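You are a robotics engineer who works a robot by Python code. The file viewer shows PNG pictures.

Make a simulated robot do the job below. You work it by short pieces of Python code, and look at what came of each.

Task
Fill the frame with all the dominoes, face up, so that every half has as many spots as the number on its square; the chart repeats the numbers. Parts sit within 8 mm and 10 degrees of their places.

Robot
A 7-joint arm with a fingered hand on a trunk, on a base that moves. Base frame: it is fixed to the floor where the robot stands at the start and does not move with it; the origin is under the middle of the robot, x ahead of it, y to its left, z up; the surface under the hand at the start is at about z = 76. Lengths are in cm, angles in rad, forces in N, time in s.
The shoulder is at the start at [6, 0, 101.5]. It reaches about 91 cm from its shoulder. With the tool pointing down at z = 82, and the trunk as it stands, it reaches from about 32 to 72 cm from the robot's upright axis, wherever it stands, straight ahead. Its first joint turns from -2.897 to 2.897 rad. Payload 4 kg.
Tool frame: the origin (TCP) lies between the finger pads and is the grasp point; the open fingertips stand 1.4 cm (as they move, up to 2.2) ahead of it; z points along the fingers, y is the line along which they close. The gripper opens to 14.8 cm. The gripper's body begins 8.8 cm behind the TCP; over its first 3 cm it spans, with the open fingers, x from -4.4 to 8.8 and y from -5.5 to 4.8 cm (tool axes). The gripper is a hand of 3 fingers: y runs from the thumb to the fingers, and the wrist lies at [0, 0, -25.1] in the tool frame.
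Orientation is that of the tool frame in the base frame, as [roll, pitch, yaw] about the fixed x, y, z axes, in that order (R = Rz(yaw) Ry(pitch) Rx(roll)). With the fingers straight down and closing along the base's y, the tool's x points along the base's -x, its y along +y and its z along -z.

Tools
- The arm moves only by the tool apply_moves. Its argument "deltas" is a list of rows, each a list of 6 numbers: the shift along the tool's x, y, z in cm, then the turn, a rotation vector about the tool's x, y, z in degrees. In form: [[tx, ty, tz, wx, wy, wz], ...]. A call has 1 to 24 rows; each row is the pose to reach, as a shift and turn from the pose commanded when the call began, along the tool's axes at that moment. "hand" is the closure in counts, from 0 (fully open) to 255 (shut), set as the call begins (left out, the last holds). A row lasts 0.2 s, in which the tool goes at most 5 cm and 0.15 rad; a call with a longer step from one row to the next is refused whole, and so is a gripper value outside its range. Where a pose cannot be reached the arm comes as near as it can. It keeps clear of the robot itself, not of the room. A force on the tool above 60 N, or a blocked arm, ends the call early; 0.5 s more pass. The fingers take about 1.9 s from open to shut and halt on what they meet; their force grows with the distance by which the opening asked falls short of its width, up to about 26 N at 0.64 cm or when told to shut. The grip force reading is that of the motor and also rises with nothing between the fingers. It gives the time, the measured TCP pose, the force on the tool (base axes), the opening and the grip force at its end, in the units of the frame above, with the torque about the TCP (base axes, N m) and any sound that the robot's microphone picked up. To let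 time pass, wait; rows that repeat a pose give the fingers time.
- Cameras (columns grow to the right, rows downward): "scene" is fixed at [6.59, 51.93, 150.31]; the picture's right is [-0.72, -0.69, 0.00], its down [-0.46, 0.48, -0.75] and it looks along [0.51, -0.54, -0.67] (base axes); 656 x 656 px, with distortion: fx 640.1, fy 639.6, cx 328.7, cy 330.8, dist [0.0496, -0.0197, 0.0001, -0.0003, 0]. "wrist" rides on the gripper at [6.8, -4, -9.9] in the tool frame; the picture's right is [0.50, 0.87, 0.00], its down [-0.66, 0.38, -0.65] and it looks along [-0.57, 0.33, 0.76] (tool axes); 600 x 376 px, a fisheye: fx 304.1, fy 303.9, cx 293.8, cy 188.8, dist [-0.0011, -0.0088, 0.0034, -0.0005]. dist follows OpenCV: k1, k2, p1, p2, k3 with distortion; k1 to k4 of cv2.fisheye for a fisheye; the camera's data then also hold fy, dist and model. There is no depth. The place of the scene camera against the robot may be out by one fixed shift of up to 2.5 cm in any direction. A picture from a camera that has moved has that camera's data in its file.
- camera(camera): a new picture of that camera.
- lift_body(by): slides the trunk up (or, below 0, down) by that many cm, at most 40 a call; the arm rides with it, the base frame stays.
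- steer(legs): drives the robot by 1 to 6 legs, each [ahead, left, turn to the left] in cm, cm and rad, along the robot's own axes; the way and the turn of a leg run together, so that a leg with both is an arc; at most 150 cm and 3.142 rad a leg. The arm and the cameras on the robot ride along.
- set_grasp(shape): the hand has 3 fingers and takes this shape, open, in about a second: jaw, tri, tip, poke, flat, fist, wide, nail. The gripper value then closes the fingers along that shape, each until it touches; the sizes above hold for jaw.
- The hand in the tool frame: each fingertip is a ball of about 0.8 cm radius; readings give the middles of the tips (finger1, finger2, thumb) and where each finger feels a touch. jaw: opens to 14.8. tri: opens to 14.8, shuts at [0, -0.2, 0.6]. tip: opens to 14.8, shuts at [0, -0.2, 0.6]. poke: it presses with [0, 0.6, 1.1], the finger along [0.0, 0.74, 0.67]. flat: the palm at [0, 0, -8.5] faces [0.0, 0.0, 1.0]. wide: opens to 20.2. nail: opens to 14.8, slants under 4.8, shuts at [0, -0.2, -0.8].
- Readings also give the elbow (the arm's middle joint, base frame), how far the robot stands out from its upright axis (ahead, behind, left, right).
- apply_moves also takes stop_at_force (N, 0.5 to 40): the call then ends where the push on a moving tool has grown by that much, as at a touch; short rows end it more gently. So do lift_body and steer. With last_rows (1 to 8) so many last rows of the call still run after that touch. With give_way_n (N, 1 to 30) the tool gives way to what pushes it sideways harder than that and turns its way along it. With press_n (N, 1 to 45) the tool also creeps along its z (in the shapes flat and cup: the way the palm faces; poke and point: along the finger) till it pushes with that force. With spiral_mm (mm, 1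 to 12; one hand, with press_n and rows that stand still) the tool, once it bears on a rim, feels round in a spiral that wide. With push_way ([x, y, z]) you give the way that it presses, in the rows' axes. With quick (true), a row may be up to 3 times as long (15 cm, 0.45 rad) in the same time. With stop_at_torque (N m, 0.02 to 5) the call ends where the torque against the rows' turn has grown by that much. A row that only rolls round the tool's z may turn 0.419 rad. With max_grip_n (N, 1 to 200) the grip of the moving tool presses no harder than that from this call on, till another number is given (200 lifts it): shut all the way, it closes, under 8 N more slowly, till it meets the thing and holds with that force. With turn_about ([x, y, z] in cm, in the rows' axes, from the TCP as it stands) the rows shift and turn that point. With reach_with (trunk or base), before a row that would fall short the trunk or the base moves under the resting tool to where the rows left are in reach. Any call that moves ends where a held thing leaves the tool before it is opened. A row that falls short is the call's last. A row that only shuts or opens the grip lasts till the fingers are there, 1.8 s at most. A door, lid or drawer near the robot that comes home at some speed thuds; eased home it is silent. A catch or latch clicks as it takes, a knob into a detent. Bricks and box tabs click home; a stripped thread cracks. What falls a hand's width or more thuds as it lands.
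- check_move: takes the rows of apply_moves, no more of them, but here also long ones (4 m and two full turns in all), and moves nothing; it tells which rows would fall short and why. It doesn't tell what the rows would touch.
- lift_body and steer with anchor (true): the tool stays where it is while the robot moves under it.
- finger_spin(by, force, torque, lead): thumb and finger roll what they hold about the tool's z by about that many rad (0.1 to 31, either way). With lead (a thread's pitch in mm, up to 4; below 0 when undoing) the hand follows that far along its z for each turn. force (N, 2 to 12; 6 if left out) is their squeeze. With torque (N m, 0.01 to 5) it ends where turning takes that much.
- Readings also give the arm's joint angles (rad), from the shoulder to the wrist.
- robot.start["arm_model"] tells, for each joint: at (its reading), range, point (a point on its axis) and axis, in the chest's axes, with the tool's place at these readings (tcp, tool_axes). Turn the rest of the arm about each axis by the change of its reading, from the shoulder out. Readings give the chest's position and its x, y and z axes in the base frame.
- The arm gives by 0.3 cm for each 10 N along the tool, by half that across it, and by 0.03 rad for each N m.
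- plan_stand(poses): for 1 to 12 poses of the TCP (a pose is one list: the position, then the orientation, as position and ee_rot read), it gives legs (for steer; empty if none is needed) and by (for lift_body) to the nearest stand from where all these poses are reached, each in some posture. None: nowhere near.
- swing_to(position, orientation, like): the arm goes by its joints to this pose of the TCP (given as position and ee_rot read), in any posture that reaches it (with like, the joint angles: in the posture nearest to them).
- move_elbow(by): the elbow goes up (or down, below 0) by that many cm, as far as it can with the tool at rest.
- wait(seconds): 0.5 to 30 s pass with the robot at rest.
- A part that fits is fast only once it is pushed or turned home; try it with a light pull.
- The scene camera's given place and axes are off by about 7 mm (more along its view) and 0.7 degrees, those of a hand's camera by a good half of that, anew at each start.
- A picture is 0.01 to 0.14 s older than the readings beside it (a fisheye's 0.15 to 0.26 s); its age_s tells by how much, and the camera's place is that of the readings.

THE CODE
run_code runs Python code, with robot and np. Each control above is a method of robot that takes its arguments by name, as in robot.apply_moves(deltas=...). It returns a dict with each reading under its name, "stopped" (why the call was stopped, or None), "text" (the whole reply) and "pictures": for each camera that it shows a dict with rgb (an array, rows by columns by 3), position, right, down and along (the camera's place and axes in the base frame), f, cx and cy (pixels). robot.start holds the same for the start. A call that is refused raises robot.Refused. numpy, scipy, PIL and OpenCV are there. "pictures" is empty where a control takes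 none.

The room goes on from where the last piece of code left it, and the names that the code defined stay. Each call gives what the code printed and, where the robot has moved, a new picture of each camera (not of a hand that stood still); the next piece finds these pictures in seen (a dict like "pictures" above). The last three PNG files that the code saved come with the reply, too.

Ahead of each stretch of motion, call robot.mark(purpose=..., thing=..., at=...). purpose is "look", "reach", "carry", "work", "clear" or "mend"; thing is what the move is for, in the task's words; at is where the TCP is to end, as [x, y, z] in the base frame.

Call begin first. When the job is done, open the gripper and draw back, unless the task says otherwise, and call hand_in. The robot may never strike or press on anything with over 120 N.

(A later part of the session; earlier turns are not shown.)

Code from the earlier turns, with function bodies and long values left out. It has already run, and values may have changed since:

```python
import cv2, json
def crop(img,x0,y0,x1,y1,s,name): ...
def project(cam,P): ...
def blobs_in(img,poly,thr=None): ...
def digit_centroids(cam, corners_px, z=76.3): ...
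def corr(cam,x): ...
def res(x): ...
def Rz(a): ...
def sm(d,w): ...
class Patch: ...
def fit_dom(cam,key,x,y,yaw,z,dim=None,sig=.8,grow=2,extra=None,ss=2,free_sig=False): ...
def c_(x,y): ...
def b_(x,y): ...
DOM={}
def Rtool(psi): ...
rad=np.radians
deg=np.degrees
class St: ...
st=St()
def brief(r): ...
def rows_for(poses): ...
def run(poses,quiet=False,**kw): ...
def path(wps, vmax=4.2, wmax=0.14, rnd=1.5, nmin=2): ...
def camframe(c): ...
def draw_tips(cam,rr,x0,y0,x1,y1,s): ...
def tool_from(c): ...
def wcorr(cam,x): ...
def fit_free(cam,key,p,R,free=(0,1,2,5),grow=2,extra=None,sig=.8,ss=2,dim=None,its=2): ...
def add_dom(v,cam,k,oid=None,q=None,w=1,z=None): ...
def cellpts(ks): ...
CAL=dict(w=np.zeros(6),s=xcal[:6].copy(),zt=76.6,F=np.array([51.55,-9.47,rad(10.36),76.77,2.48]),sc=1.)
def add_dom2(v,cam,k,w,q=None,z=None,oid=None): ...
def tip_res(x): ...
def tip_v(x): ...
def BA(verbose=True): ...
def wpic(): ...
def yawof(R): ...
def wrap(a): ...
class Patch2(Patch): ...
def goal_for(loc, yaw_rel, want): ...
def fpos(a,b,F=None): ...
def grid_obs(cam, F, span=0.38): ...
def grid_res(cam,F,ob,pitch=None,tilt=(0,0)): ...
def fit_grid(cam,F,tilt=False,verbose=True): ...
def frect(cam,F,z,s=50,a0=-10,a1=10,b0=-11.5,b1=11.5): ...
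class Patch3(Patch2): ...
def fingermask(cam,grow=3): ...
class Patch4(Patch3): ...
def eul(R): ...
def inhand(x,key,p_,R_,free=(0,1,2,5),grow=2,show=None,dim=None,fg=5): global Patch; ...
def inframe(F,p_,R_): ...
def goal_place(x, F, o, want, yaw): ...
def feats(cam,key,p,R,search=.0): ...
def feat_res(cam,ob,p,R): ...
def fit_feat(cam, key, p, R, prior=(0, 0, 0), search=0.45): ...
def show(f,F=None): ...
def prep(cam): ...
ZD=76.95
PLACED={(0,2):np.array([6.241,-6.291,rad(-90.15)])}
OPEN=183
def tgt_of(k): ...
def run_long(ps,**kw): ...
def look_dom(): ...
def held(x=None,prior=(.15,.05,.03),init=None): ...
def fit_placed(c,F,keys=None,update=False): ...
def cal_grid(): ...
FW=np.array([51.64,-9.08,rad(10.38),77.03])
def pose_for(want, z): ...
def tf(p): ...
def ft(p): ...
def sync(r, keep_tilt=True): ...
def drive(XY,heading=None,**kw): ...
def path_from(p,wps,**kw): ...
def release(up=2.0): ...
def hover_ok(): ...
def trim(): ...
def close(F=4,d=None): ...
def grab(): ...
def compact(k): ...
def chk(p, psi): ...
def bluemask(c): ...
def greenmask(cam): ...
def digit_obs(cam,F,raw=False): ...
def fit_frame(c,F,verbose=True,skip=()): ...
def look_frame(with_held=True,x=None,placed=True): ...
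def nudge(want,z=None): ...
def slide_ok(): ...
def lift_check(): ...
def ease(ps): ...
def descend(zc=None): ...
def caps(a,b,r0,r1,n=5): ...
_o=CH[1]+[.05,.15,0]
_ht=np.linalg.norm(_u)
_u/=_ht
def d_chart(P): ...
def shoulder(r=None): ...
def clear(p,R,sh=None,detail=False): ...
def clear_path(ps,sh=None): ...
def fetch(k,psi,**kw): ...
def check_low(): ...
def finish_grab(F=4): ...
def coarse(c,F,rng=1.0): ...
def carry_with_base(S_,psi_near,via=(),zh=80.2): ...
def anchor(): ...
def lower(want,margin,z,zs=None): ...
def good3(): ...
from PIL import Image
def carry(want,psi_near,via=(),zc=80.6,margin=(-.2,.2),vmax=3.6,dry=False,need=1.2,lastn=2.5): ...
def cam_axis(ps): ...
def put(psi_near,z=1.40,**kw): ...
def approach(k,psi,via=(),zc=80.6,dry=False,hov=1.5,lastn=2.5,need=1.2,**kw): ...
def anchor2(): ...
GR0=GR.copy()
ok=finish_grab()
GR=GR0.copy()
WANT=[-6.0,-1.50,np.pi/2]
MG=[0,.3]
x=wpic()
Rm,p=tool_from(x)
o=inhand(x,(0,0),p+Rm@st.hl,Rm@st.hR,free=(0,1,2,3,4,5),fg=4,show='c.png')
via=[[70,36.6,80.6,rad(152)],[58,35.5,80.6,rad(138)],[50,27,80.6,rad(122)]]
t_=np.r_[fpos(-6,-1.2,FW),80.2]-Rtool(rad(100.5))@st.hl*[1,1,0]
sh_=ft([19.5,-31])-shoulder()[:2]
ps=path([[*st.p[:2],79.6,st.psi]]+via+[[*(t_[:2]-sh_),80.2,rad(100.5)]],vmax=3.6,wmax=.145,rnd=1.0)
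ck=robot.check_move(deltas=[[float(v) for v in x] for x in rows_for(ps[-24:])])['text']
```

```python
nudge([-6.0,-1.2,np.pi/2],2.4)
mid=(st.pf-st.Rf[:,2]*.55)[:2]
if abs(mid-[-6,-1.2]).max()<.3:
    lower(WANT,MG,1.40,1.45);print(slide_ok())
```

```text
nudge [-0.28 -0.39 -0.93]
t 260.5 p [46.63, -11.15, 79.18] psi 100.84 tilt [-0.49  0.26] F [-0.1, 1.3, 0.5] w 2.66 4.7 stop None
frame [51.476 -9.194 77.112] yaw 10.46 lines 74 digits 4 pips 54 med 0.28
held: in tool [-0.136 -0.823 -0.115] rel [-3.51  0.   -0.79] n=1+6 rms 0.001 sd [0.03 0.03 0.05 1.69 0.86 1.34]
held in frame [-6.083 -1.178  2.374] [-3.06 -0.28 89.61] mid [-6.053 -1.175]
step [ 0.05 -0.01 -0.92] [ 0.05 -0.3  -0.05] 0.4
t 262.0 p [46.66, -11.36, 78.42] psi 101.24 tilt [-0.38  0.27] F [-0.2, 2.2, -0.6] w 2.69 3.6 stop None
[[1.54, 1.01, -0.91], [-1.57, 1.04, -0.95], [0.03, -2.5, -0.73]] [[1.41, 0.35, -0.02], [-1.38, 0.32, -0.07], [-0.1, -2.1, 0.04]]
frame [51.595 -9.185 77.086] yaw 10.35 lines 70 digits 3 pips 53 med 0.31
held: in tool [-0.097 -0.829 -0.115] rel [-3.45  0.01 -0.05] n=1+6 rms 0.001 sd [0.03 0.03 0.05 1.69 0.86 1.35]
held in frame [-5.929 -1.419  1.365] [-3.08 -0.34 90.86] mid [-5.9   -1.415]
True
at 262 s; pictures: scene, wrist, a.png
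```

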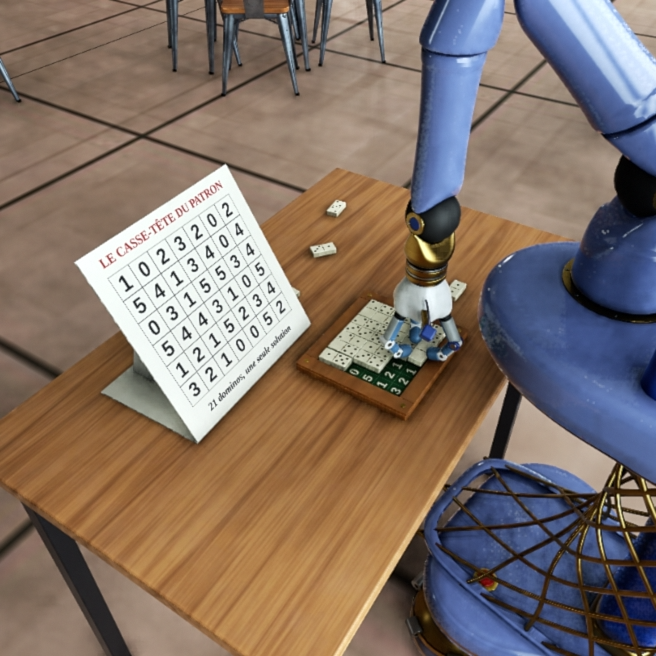

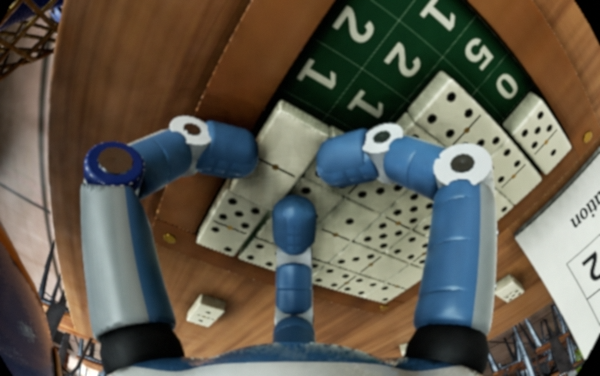

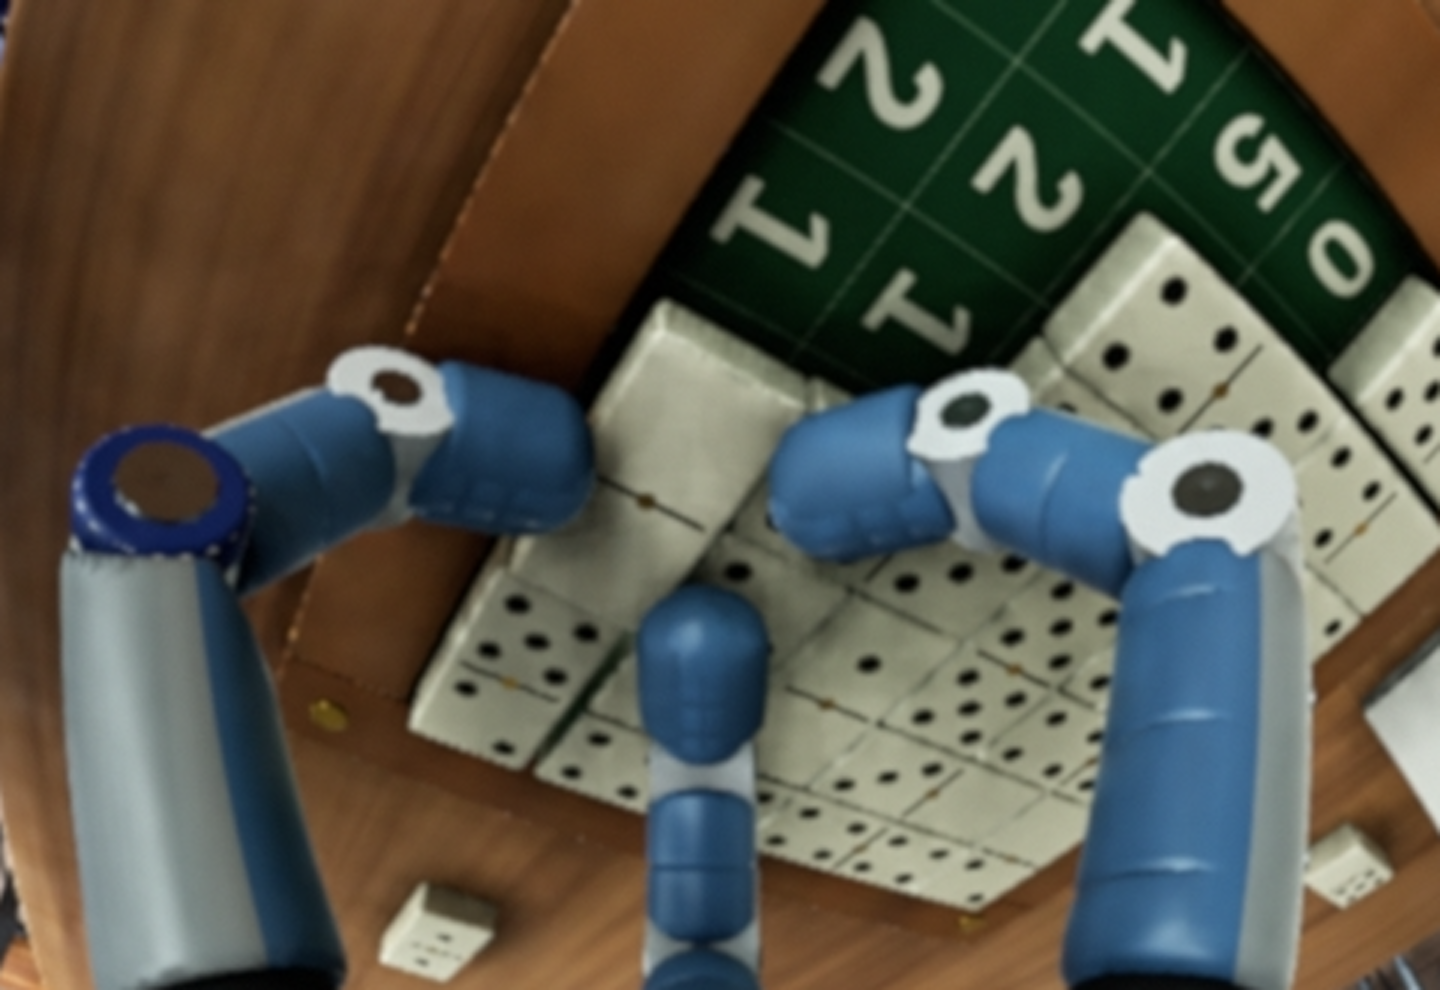

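```python
release()
q=PLACED[(0,0)];f=fit_feat(st.c,(0,0),np.r_[fpos(q[0],q[1],st.F),st.F[3]+1.1],Rz(st.F[2]+q[2]),(0,0,0),search=.3);print(show(f,st.F))
pf,Rf=inframe(st.F,f['p'],f['R']);PLACED[(0,0)]=np.r_[pf[:2],yawof(Rf)]
```

```text
frame [51.518 -9.118 77.077] yaw 10.42 lines 60 digits 4 pips 60 med 0.24
   (0, 2) [ 6.21 -6.26] yaw -90.7 moved [-0.03  0.01] -0.8 n=3+8 rms 0.009
   (4, 4) [ 2.61 -7.47] yaw 179.9 moved [-0.03  0.01] -0.1 n=9+8 rms 0.006
   (0, 3) [ 2.62 -5.07] yaw -180.0 moved [-0.02  0.01] 0.0 n=4+8 rms 0.003
   (2, 4) [ 5.02 -2.67] yaw -179.9 moved [-0.02  0.01] 0.1 n=7+8 rms 0.004
   (3, 3) [ 5.02 -0.28] yaw -0.1 moved [-0.02  0.  ] -0.1 n=4+6 rms 0.004
   (5, 5) [ 1.42 -1.48] yaw -90.1 moved [-0.02  0.  ] -0.2 n=9+8 rms 0.004
   (4, 5) [-2.17 -7.49] yaw -0.5 moved [-0.01 -0.01] -0.5 n=2+0 rms 0.000
   (0, 1) [-0.97 -3.88] yaw 90.3 moved [-0.01  0.  ] 0.3 n=2+8 rms 0.003
   (2, 3) [-3.39 -3.89] yaw -90.4 moved [-0.03 -0.01] -0.3 n=4+8 rms 0.003
   (2, 5) [-6.04 -6.27] yaw 90.4 moved [-0.03 -0.01] 0.8 n=7+8 rms 0.012
   (3, 5) [-2.18 -0.3 ] yaw 179.5 moved [-0.02 -0.02] -0.5 n=2+0 rms 0.001
   (0, 4) [5.06 4.58] yaw -178.1 moved [0.02 0.06] 1.9 n=2+6 rms 0.018
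   (3, 4) [0.2  4.52] yaw 179.9 moved [-0.03  0.  ] -0.1 n=8+8 rms 0.003
   (1, 5) [4.99 7.18] yaw -178.8 moved [-0.    0.02] 0.1 n=7+8 rms 0.003
check [-5.908 -1.475  1.078] [-0.39  0.24 90.13] n=1+8 rms 0.002 sd [0.1  0.15 0.3  5.04 5.73 2.79]
[-5.916 -1.463  1.1  ] [-0.   0.  89.9] n=1+8 rms 0.002 sd [0.02 0.01 0.   0.   0.   0.55]
at 264 s; pictures: scene, wrist, a.png, b.png
```

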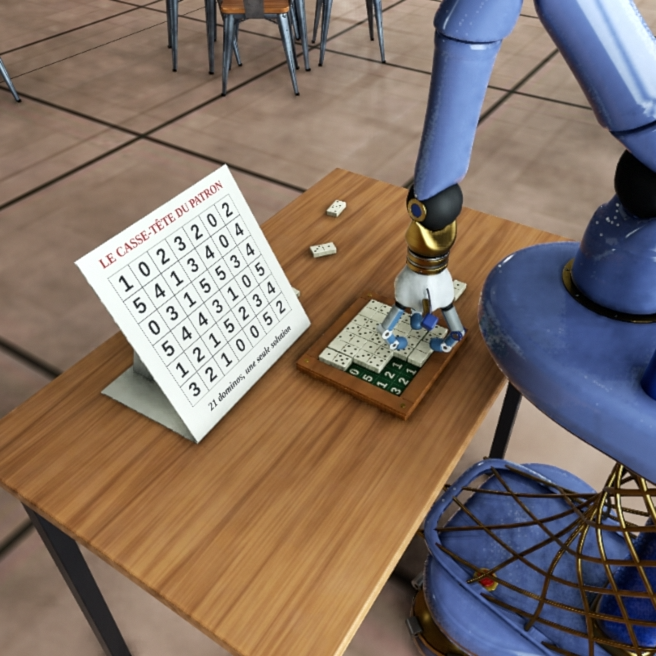

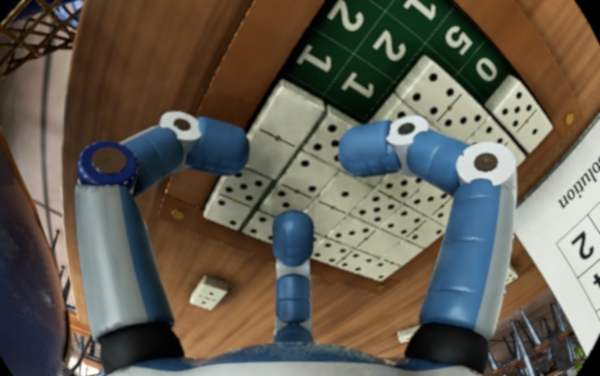

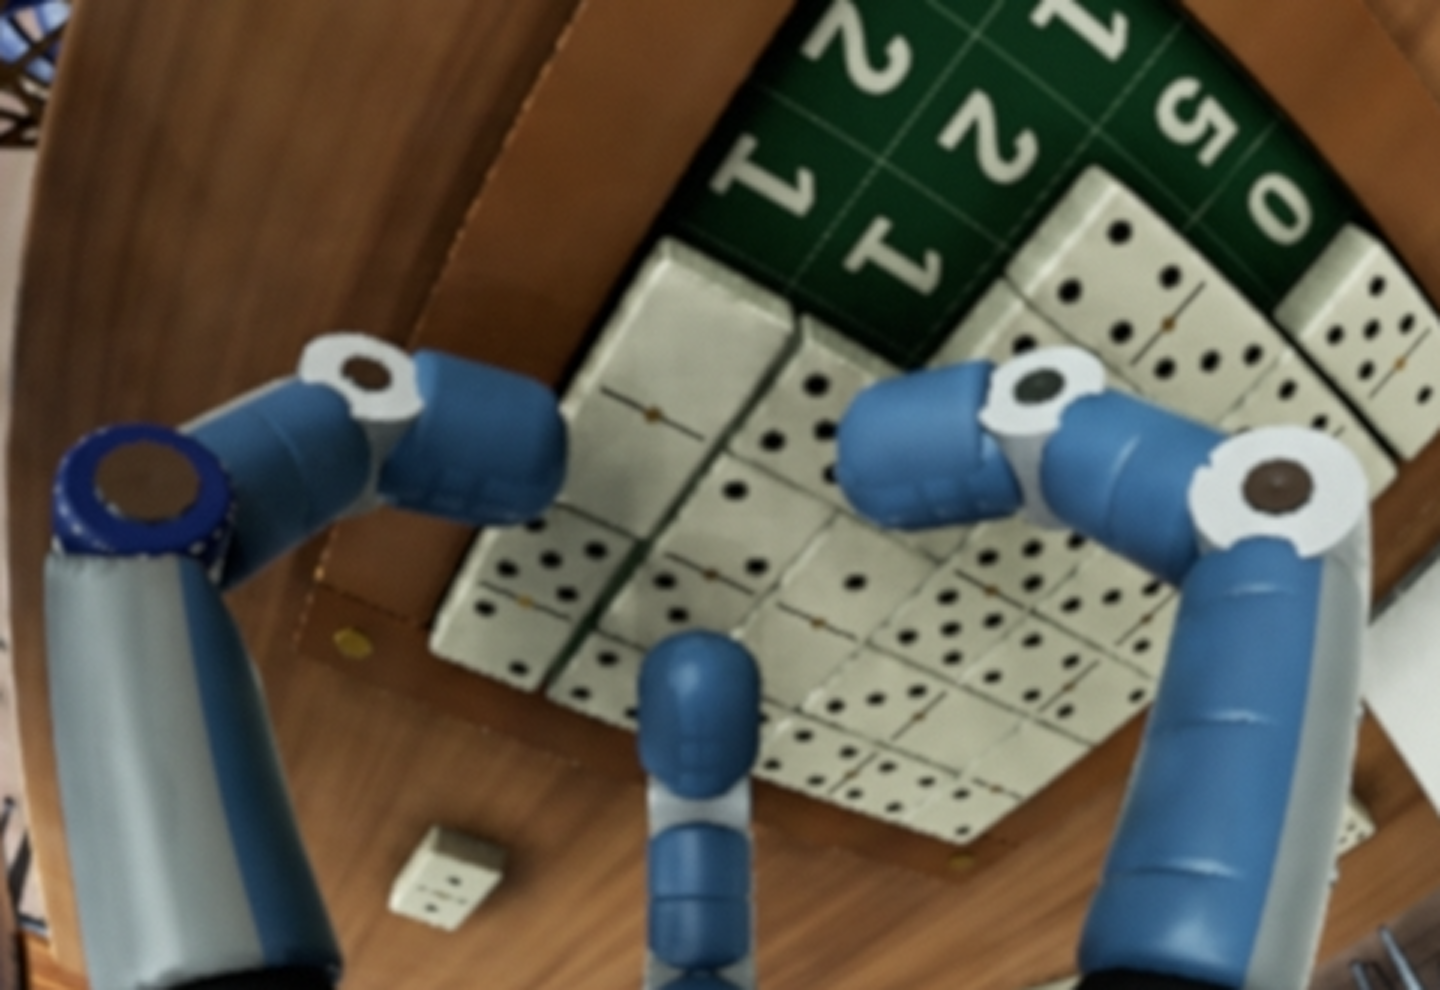

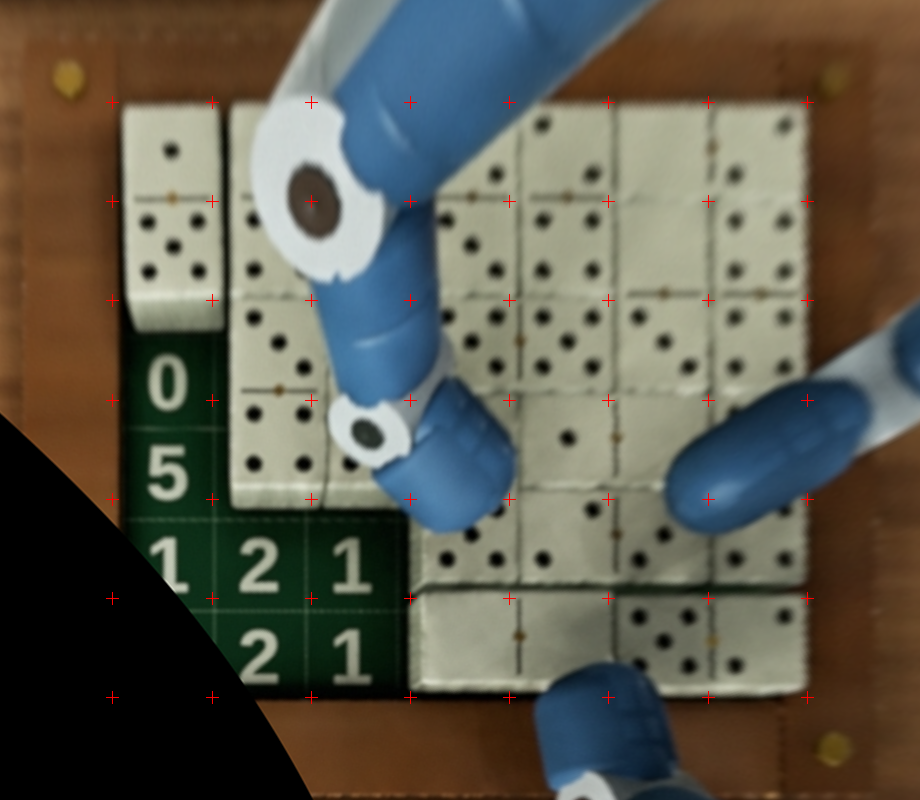

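```python
anchor2();PLACED[(2,5)]=np.array([-6.02,-6.27,rad(90)])
ok=fetch((1,1),rad(100),via=[[51.5,-20,80.6,rad(100.5)]]);print(ok,good3() if ok is not None else None)
```

```text
9 rows, chart clearance (np.float64(15.415312537460988), np.int64(7), array([ 52. , -13.3,  82.1,   1. ]), 3) cam-axis 29.1
every row is in reach
t 266.0 p [52.81, -30.1, 78.29] psi 100.04 tilt [-0.24  0.48] F [0.1, 0.2, -0.2] w 4.14 0.0 stop None
feat [ 52.446 -30.288  76.943] [  0.    -0.   -80.21] n=3+8 rms 0.002 sd [0.02 0.03 0.06 0.   0.   0.24]
edge [ 52.454 -30.291  76.936] [  0.    -0.   -80.54] 14.1
in tool [-0.161 -0.398  1.421] rel yaw 179.8 cam tool-cmd [ 0.04 -0.02  0.01] z cmd of top 76.93
step [ 0.21 -0.13 -1.54] -0.2
low: in tool [-0.014 -0.623 -0.179] edge [-0.003 -0.634 -0.195] rel 180.0 cmd z 76.81
t 268.9 p [52.82, -30.29, 76.66] psi 100.04 tilt [-0.35  0.46] F [0.0, 0.4, 1.2] w 2.66 4.4 stop None
[[1.41, 0.94, -0.8], [-1.61, 1.1, -0.9], [-0.05, -2.53, -0.83]] [[1.13, 0.52, -0.18], [-1.39, 0.39, -0.17], [0.29, -2.02, -0.17]]
closed [-0.002 -0.74  -0.121] [   0.11   -0.44 -178.31]
True True
at 269 s; pictures: scene, wrist, a.png
```

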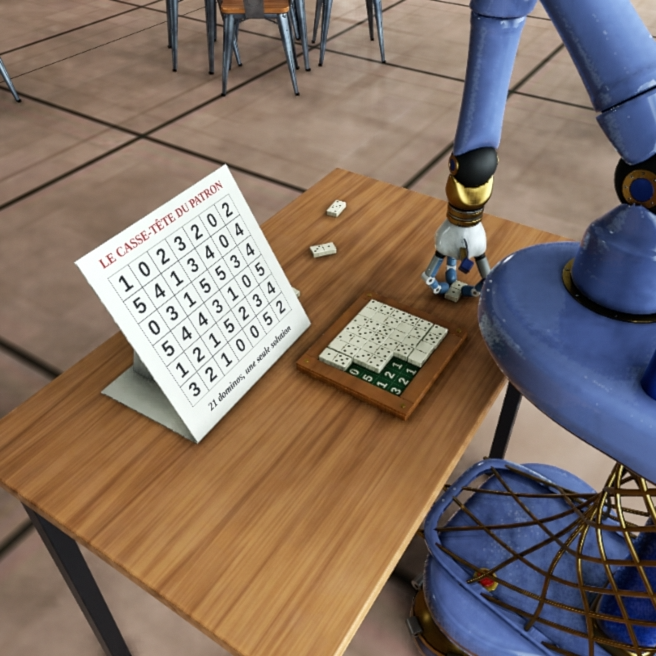

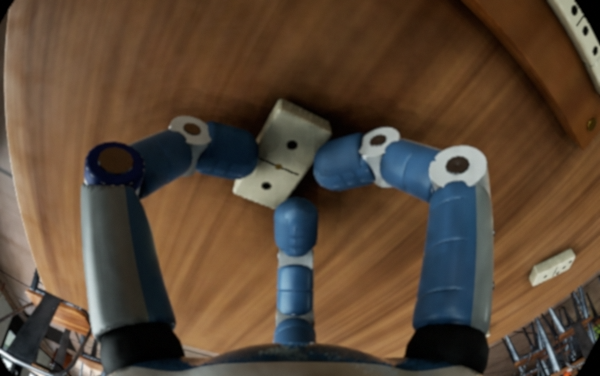

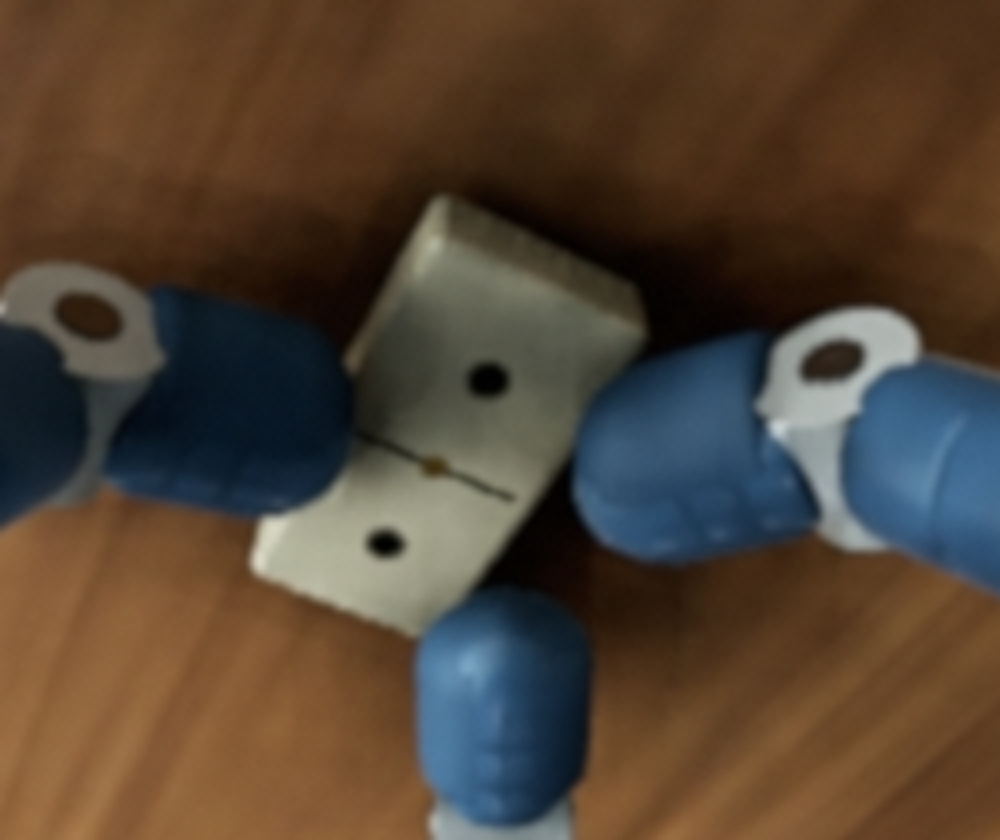

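```python
print(tgt_of((1,1)))
WANT=[-4.83,2.10,0.];MG=[0,.3]
print(put(rad(10),via=[[51,-18,80.6,rad(50)]]))
```

```text
[-4.96        2.48        3.14159265]
18 rows, psi 8.7 chart (np.float64(14.179964646590454), np.int64(7), array([ 54.2, -14.1,  82.2,   1. ]), 12) cam-axis 29.3
every row is in reach
t 273.0 p [46.45, -8.53, 79.38] psi 9.00 tilt [-0.82  0.43] F [0.0, 0.4, -0.2] w 2.6 3.6 stop None
[[1.41, 0.94, -0.8], [-1.71, 0.98, -0.89], [-0.05, -2.53, -0.83]] [[1.11, 0.3, -0.08], [-1.36, 0.42, -0.19], [0.23, -2.06, 0.02]]
frame [51.353 -9.217 77.105] yaw 10.44 lines 39 digits 2 pips 48 med 0.23
held: in tool [-0.014 -0.823 -0.094] rel [   4.82    0.55 -179.54] n=3+7 rms 0.003 sd [0.03 0.02 0.05 0.94 0.5  0.29]
held in frame [-4.721  2.413  2.505] [  4.24  -0.01 179.05] mid [-4.722  2.373]
   (0, 2) [ 6.25 -6.3 ] yaw -90.2 moved [ 0.01 -0.02] -0.3 n=3+8 rms 0.002
   (4, 4) [ 2.65 -7.48] yaw 179.8 moved [ 0.02 -0.  ] -0.2 n=9+8 rms 0.003
   (0, 3) [ 2.65 -5.09] yaw 179.9 moved [ 0.01 -0.01] -0.1 n=4+8 rms 0.002
   (2, 4) [ 5.04 -2.7 ] yaw 179.8 moved [ 0.01 -0.02] -0.2 n=6+8 rms 0.002
   (5, 5) [ 1.44 -1.49] yaw -90.0 moved [ 0.   -0.01] 0.1 n=11+8 rms 0.002
   (0, 1) [-0.9  -3.88] yaw 92.3 moved [ 0.06 -0.  ] 2.3 n=2+4 rms 0.012
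   (2, 5) [-6.01 -6.24] yaw 90.3 moved [0.01 0.03] 0.3 n=7+8 rms 0.005
   (3, 5) [-2.18 -0.25] yaw 178.7 moved [-0.02  0.03] -1.3 n=3+5 rms 0.023
   (1, 4) [0.22 2.11] yaw 179.9 moved [-0.02 -0.01] -0.1 n=6+8 rms 0.002
   (3, 4) [0.19 4.51] yaw 179.9 moved [-0.04 -0.01] -0.1 n=6+8 rms 0.001
step [-0.1   0.01 -1.05] [ 0.05 -0.3  -0.05] 0.9
t 274.4 p [46.35, -8.58, 78.43] psi 9.51 tilt [-0.39 -0.1 ] F [-0.6, 0.4, 0.1] w 2.6 4.0 stop None
[[1.41, 0.94, -0.8], [-1.71, 0.98, -0.89], [-0.05, -2.53, -0.83]] [[1.12, 0.28, -0.03], [-1.56, 0.41, -0.03], [0.14, -2.11, -0.03]]
frame [51.449 -9.234 77.194] yaw 10.39 lines 28 digits 1 pips 48 med 0.17
held: in tool [-0.015 -0.822 -0.094] rel [   4.49    0.66 -179.52] n=3+7 rms 0.002 sd [0.03 0.02 0.05 0.9  0.5  0.29]
held in frame [-4.839  2.276  1.5  ] [  4.38   0.27 179.61] mid [-4.836  2.234]
frame [51.523 -9.202 77.139] yaw 10.47 lines 38 digits 2 pips 52 med 0.22
   (0, 2) [ 6.26 -6.3 ] yaw -90.1 moved [ 0.02 -0.02] -0.2 n=3+8 rms 0.003
   (4, 4) [ 2.65 -7.5 ] yaw 179.9 moved [ 0.02 -0.02] -0.1 n=8+8 rms 0.003
   (0, 3) [ 2.65 -5.09] yaw -179.9 moved [ 0.01 -0.01] 0.1 n=4+8 rms 0.001
   (2, 4) [ 5.04 -2.69] yaw 179.9 moved [ 0.01 -0.02] -0.1 n=6+8 rms 0.002
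   (5, 5) [ 1.44 -1.49] yaw -90.0 moved [-0.   -0.01] 0.2 n=11+8 rms 0.002
   (4, 5) [-2.15 -7.46] yaw 0.5 moved [0.01 0.02] 0.5 n=2+0 rms 0.002
   (2, 5) [-6.02 -6.27] yaw 90.2 moved [-0.  0.] 0.2 n=8+8 rms 0.003
   (3, 5) [-2.18 -0.28] yaw -180.0 moved [-0.02 -0.  ] 0.0 n=6+4 rms 0.002
   (1, 4) [0.21 2.12] yaw 179.9 moved [-0.03 -0.  ] -0.1 n=6+8 rms 0.003
   (3, 4) [0.19 4.52] yaw 179.9 moved [-0.04 -0.  ] -0.1 n=6+8 rms 0.001
   (1, 1) [-4.83  2.25] yaw -179.2 moved [0.01 0.01] 1.2 n=3+8 rms 0.002
check [-4.868  2.229  1.03 ] [  -0.34   -0.26 -179.24] n=3+8 rms 0.001 sd [0.12 0.08 0.24 1.33 1.93 0.53]
True
at 276 s; pictures: scene, wrist, a.png, b.png
```

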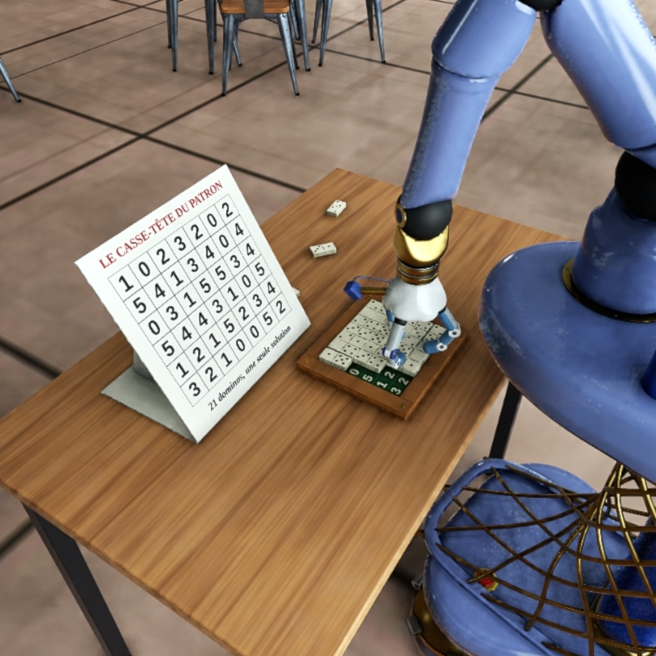

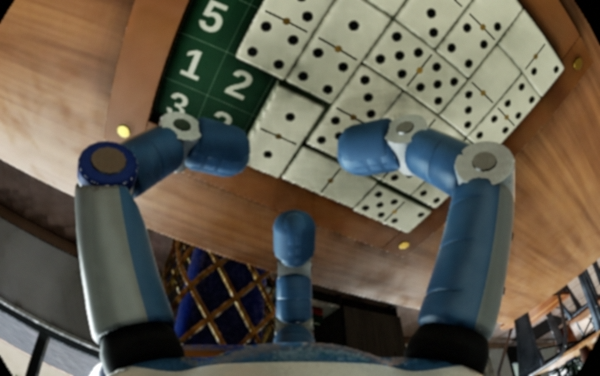

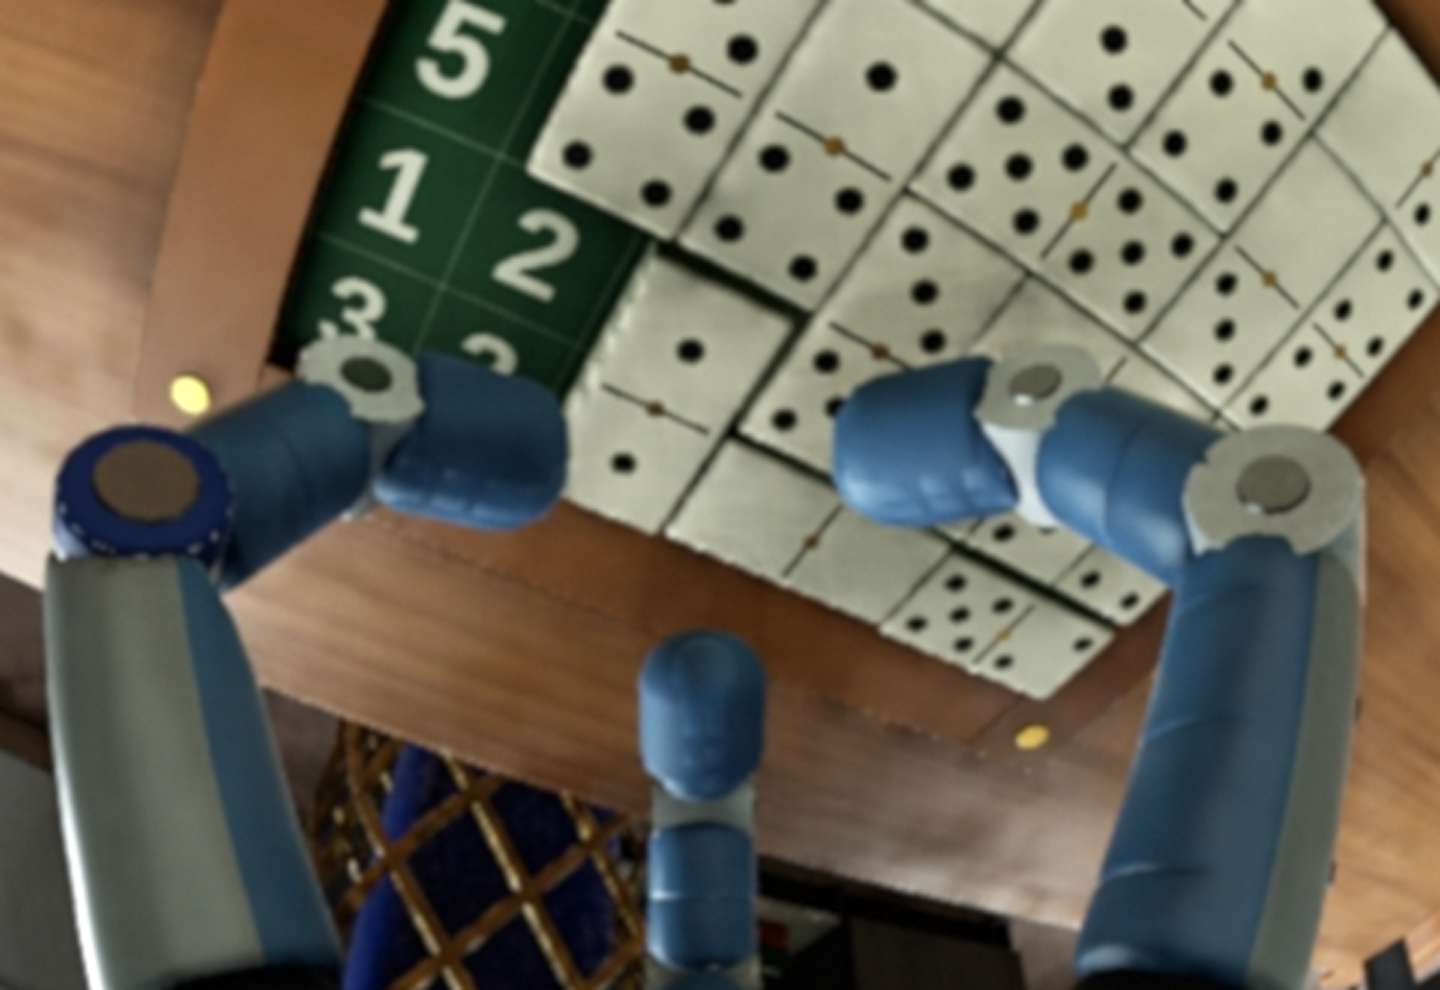

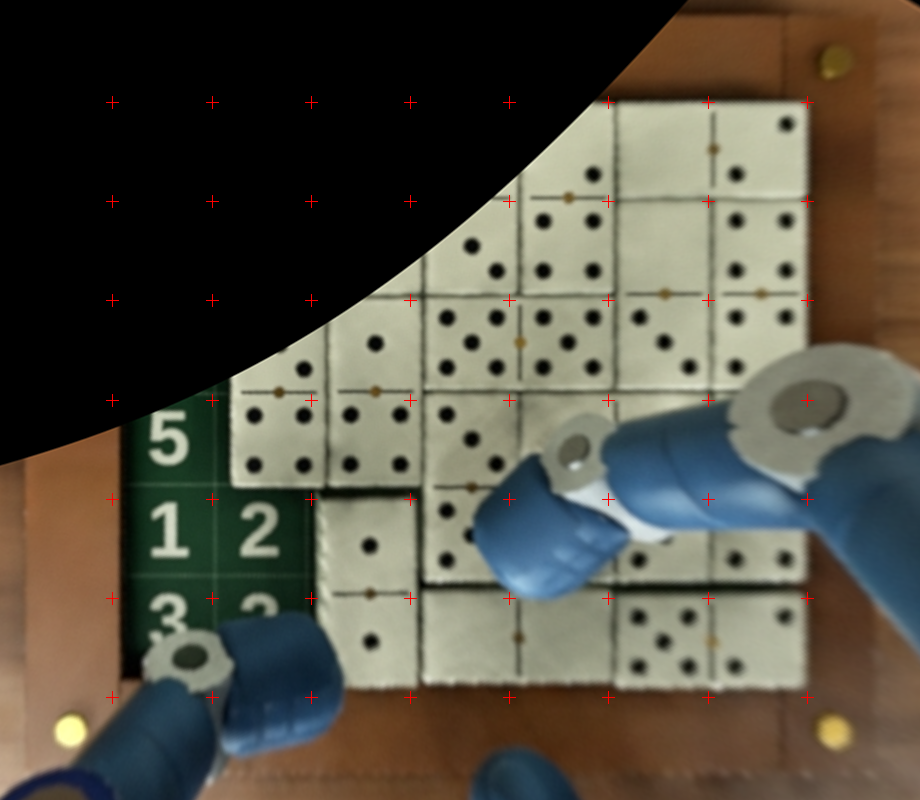

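```python
anchor2()
k=(0,5);psi=rad(3.9);t=np.r_[DOM[k][:2],ZD]-Rtool(psi)@GR;print(t)
for h in(0,.6,1.1,1.5): print(h,clear(t+[0,0,h],Rtool(psi),detail=True))
wp=[[58,-15.3,80.6,rad(6)],[71,-15.3,79.3,psi],[74.6,-12.8,78.3,psi]]
ps=ease(path(wp,rnd=1.5));cl=clear_path(ps);print(len(ps),cl)
ck=robot.check_move(deltas=[[float(v) for v in x] for x in rows_for(ps)])['text'];print(ck)
if cl[0]>1.4 and 'fall short' not in ck:
    st.k=k;robot.mark(purpose='reach',thing='domino 0-5',at=[float(v) for v in t]);run_long(ps,hand=OPEN)
    x=wpic();c=wcorr(x,CAL['w']);W14=x;im=cv2.resize(x['rgb'],None,fx=2,fy=2,interpolation=cv2.INTER_CUBIC)
    for u in project(c,_o+np.linspace(0,_ht,60)[:,None]*_u): cv2.circle(im,(int(u[0]*2+.5),int(u[1]*2+.5)),2,(255,0,0),-1)
    q=DOM[k]
    for a,b in[(2.4,1.2),(2.4,-1.2),(-2.4,1.2),(-2.4,-1.2),(0,0)]:
        u=project(c,np.r_[q[:2],ZD]+Rz(q[2])@[a,b,0]);cv2.circle(im,(int(u[0]*2+.5),int(u[1]*2+.5)),2,(0,255,0),-1)
    Image.fromarray(im).save('a.png')
    s_=robot.camera(camera='scene')['pictures']['scene'];crop(s_['rgb'],180,100,400,340,4,'b.png')
```

```text
[74.73944887 -9.14865688 76.85      ]
0 (np.float64(1.0011756847851672), np.int64(35), array([74.6, -6.5, 87.2,  2.2]))
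0.6 (np.float64(0.8507501202275156), np.int64(35), array([74.6, -6.5, 87.8,  2.2]))
1.1 (np.float64(0.7423111061750465), np.int64(35), array([74.6, -6.5, 88.2,  2.2]))
1.5 (np.float64(0.6679059751407155), np.int64(35), array([74.6, -6.5, 88.6,  2.2]))
12 (np.float64(2.6198128164199446), np.int64(28), array([71.9, -8.1, 83.4,  1.2]), 9)
every row is in reach
fingertips at the last pose, as now bent (base frame): [[77.1, -14.0, 78.9], [72.1, -14.5, 78.9], [74.3, -9.9, 79.0]]
t 279.0 p [74.44, -12.76, 78.17] psi 3.95 tilt [-0.42  0.23] F [-1.1, -0.6, -0.4] w 4.13 0.0 stop None
at 279 s; pictures: scene, wrist, a.png, b.png
```

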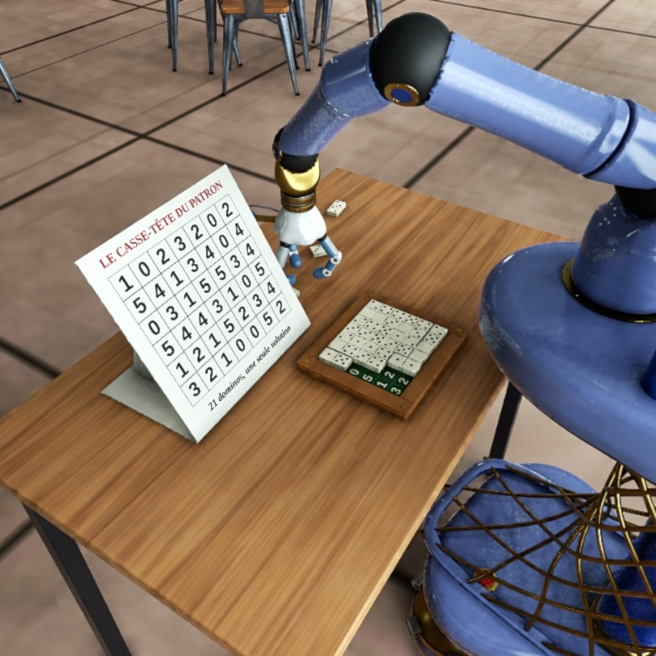

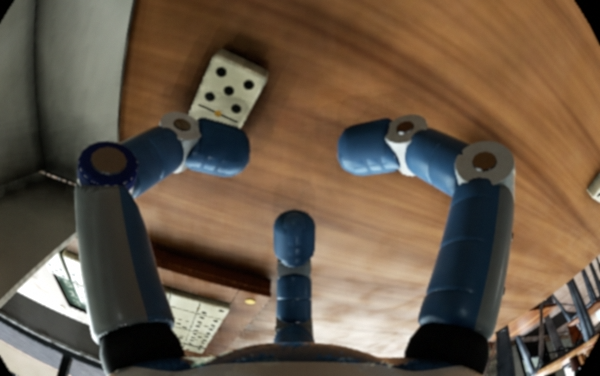

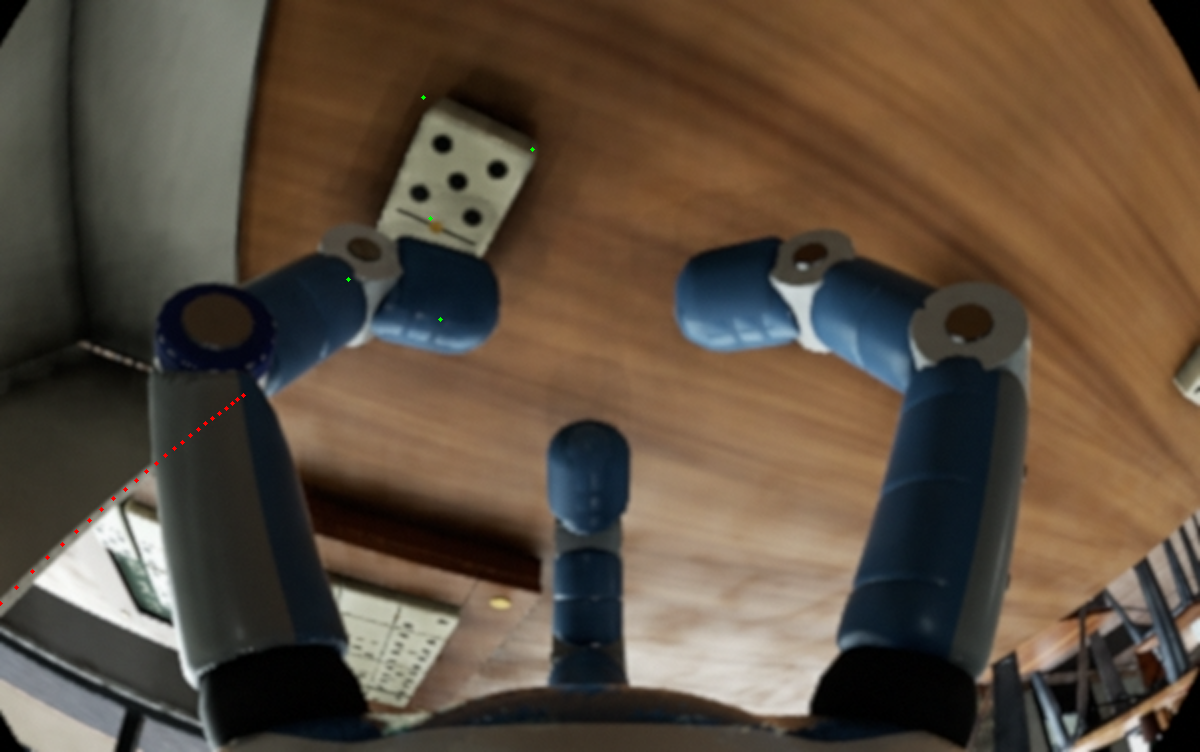

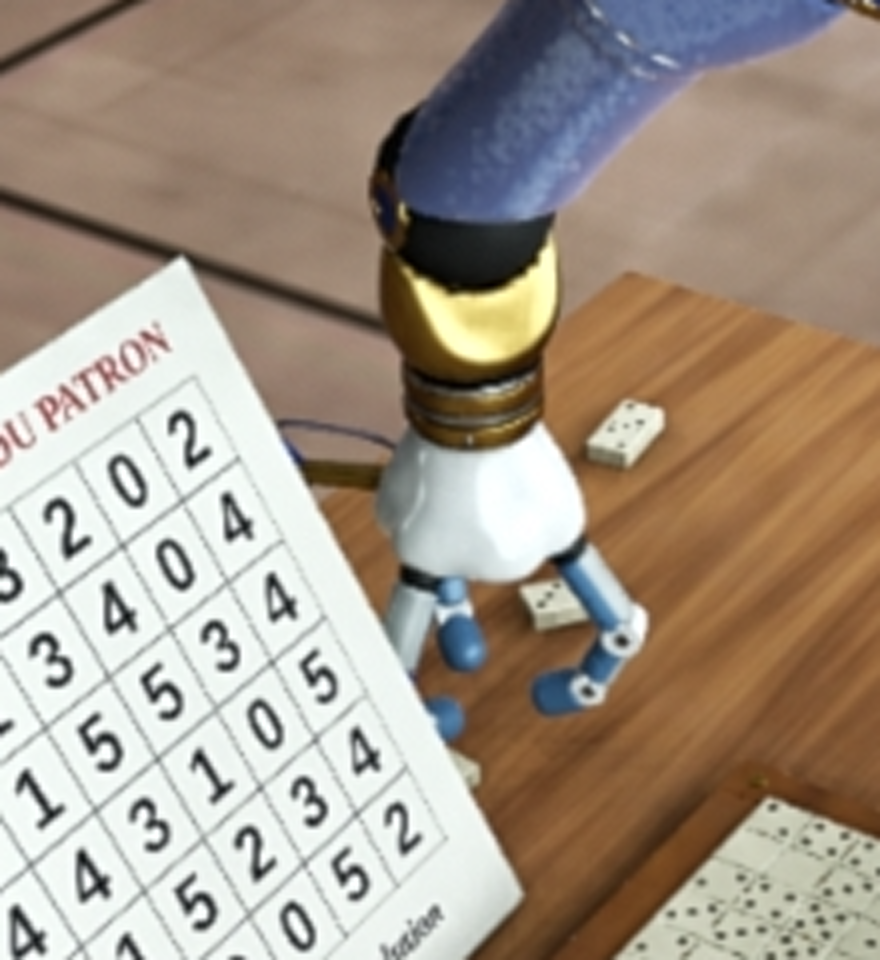

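```python
x=W14;c=wcorr(x,CAL['w']);Rm,p=tool_from(x);q=DOM[k]
f=fit_feat(c,k,np.r_[q[:2],ZD],Rz(q[2]),(.25,0,0),search=.7);print(show(f),'cam-cmd',p-st.p)
loc=Rm.T@(f['p']-p);rel=wrap(yawof(f['R'])-yawof(Rm));print(loc,deg(rel))
tg,psi=goal_for(loc,rel,GR);print(tg,deg(psi))
DOM[k]=np.r_[f['p'][:2],yawof(f['R'])]
off=p-st.p
for h in(0,1.1): print(clear(tg+off+[0,0,h],Rtool(psi),detail=True))
ps=ease(path([[*tg[:2],tg[2]+1.15,psi]],vmax=2.0));print(len(ps),clear_path(ps),[pp[0].round(2) for pp in ps])
```

```text
[74.547 -8.749 76.905] [-0.   -0.    4.15] n=6+8 rms 0.003 sd [0.02 0.01 0.04 0.   0.   0.23] cam-cmd [-0.04518829  0.10929453 -0.1182328 ]
[ 0.27937297 -3.92428377  1.29986867] 0.08860050203967193
[74.65215835 -9.44439734 76.90013133] 3.988600502039671
(np.float64(1.0716526367550512), np.int64(35), array([74.4, -6.6, 87.1,  2.2]))
(np.float64(0.8398002522666257), np.int64(35), array([74.4, -6.6, 88.2,  2.2]))
6 (np.float64(0.9273568455095549), np.int64(35), array([74.5, -6.8, 88.4,  2.2]), 6) [array([ 74.61, -12.24,  78.26]), array([ 74.63, -10.98,  78.16]), array([74.65, -9.86, 78.08]), array([74.65, -9.53, 78.06]), array([74.65, -9.46, 78.05]), array([74.65, -9.44, 78.05])]
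at 279 s; pictures: none, as the robot has not moved
```

```python
run(ps);f=look_dom()
s_=robot.camera(camera='scene')['pictures']['scene'];crop(s_['rgb'],180,100,400,340,4,'b.png')
if np.abs(st.loc[:2]-GR[:2]).max()<.5:
    ok=grab();print(ok,good3())
```

```text
t 280.6 p [74.5, -9.45, 77.84] psi 3.95 tilt [-0.42  0.23] F [1.1, -0.3, 0.2] w 4.13 0.0 stop None
feat [74.463 -8.784 77.009] [-0.   -0.    4.07] n=6+8 rms 0.002 sd [0.02 0.01 0.04 0.   0.   0.23]
edge [74.464 -8.786 77.008] [-0.   -0.    4.14] 8.8
in tool [ 0.015 -0.615  0.945] rel yaw 0.1 cam tool-cmd [-0.15  0.04 -0.1 ] z cmd of top 77.10
step [ 0.01  0.04 -1.07] 0.1
low: in tool [-0.071 -0.54  -0.029] edge [-0.073 -0.539 -0.026] rel 0.1 cmd z 76.98
t 283.2 p [74.54, -9.36, 76.71] psi 3.95 tilt [-0.42  0.23] F [-0.6, 0.2, 1.1] w 2.74 4.4 stop None
[[1.44, 1.04, -0.89], [-1.57, 1.16, -0.89], [0.0, -2.54, -0.81]] [[1.2, 0.36, -0.22], [-1.47, 0.45, -0.08], [0.16, -1.88, -0.2]]
closed [ 0.037 -0.737 -0.127] [-0.38 -0.35  1.73]
True True
at 283 s; pictures: scene, wrist, b.png, a.png
```

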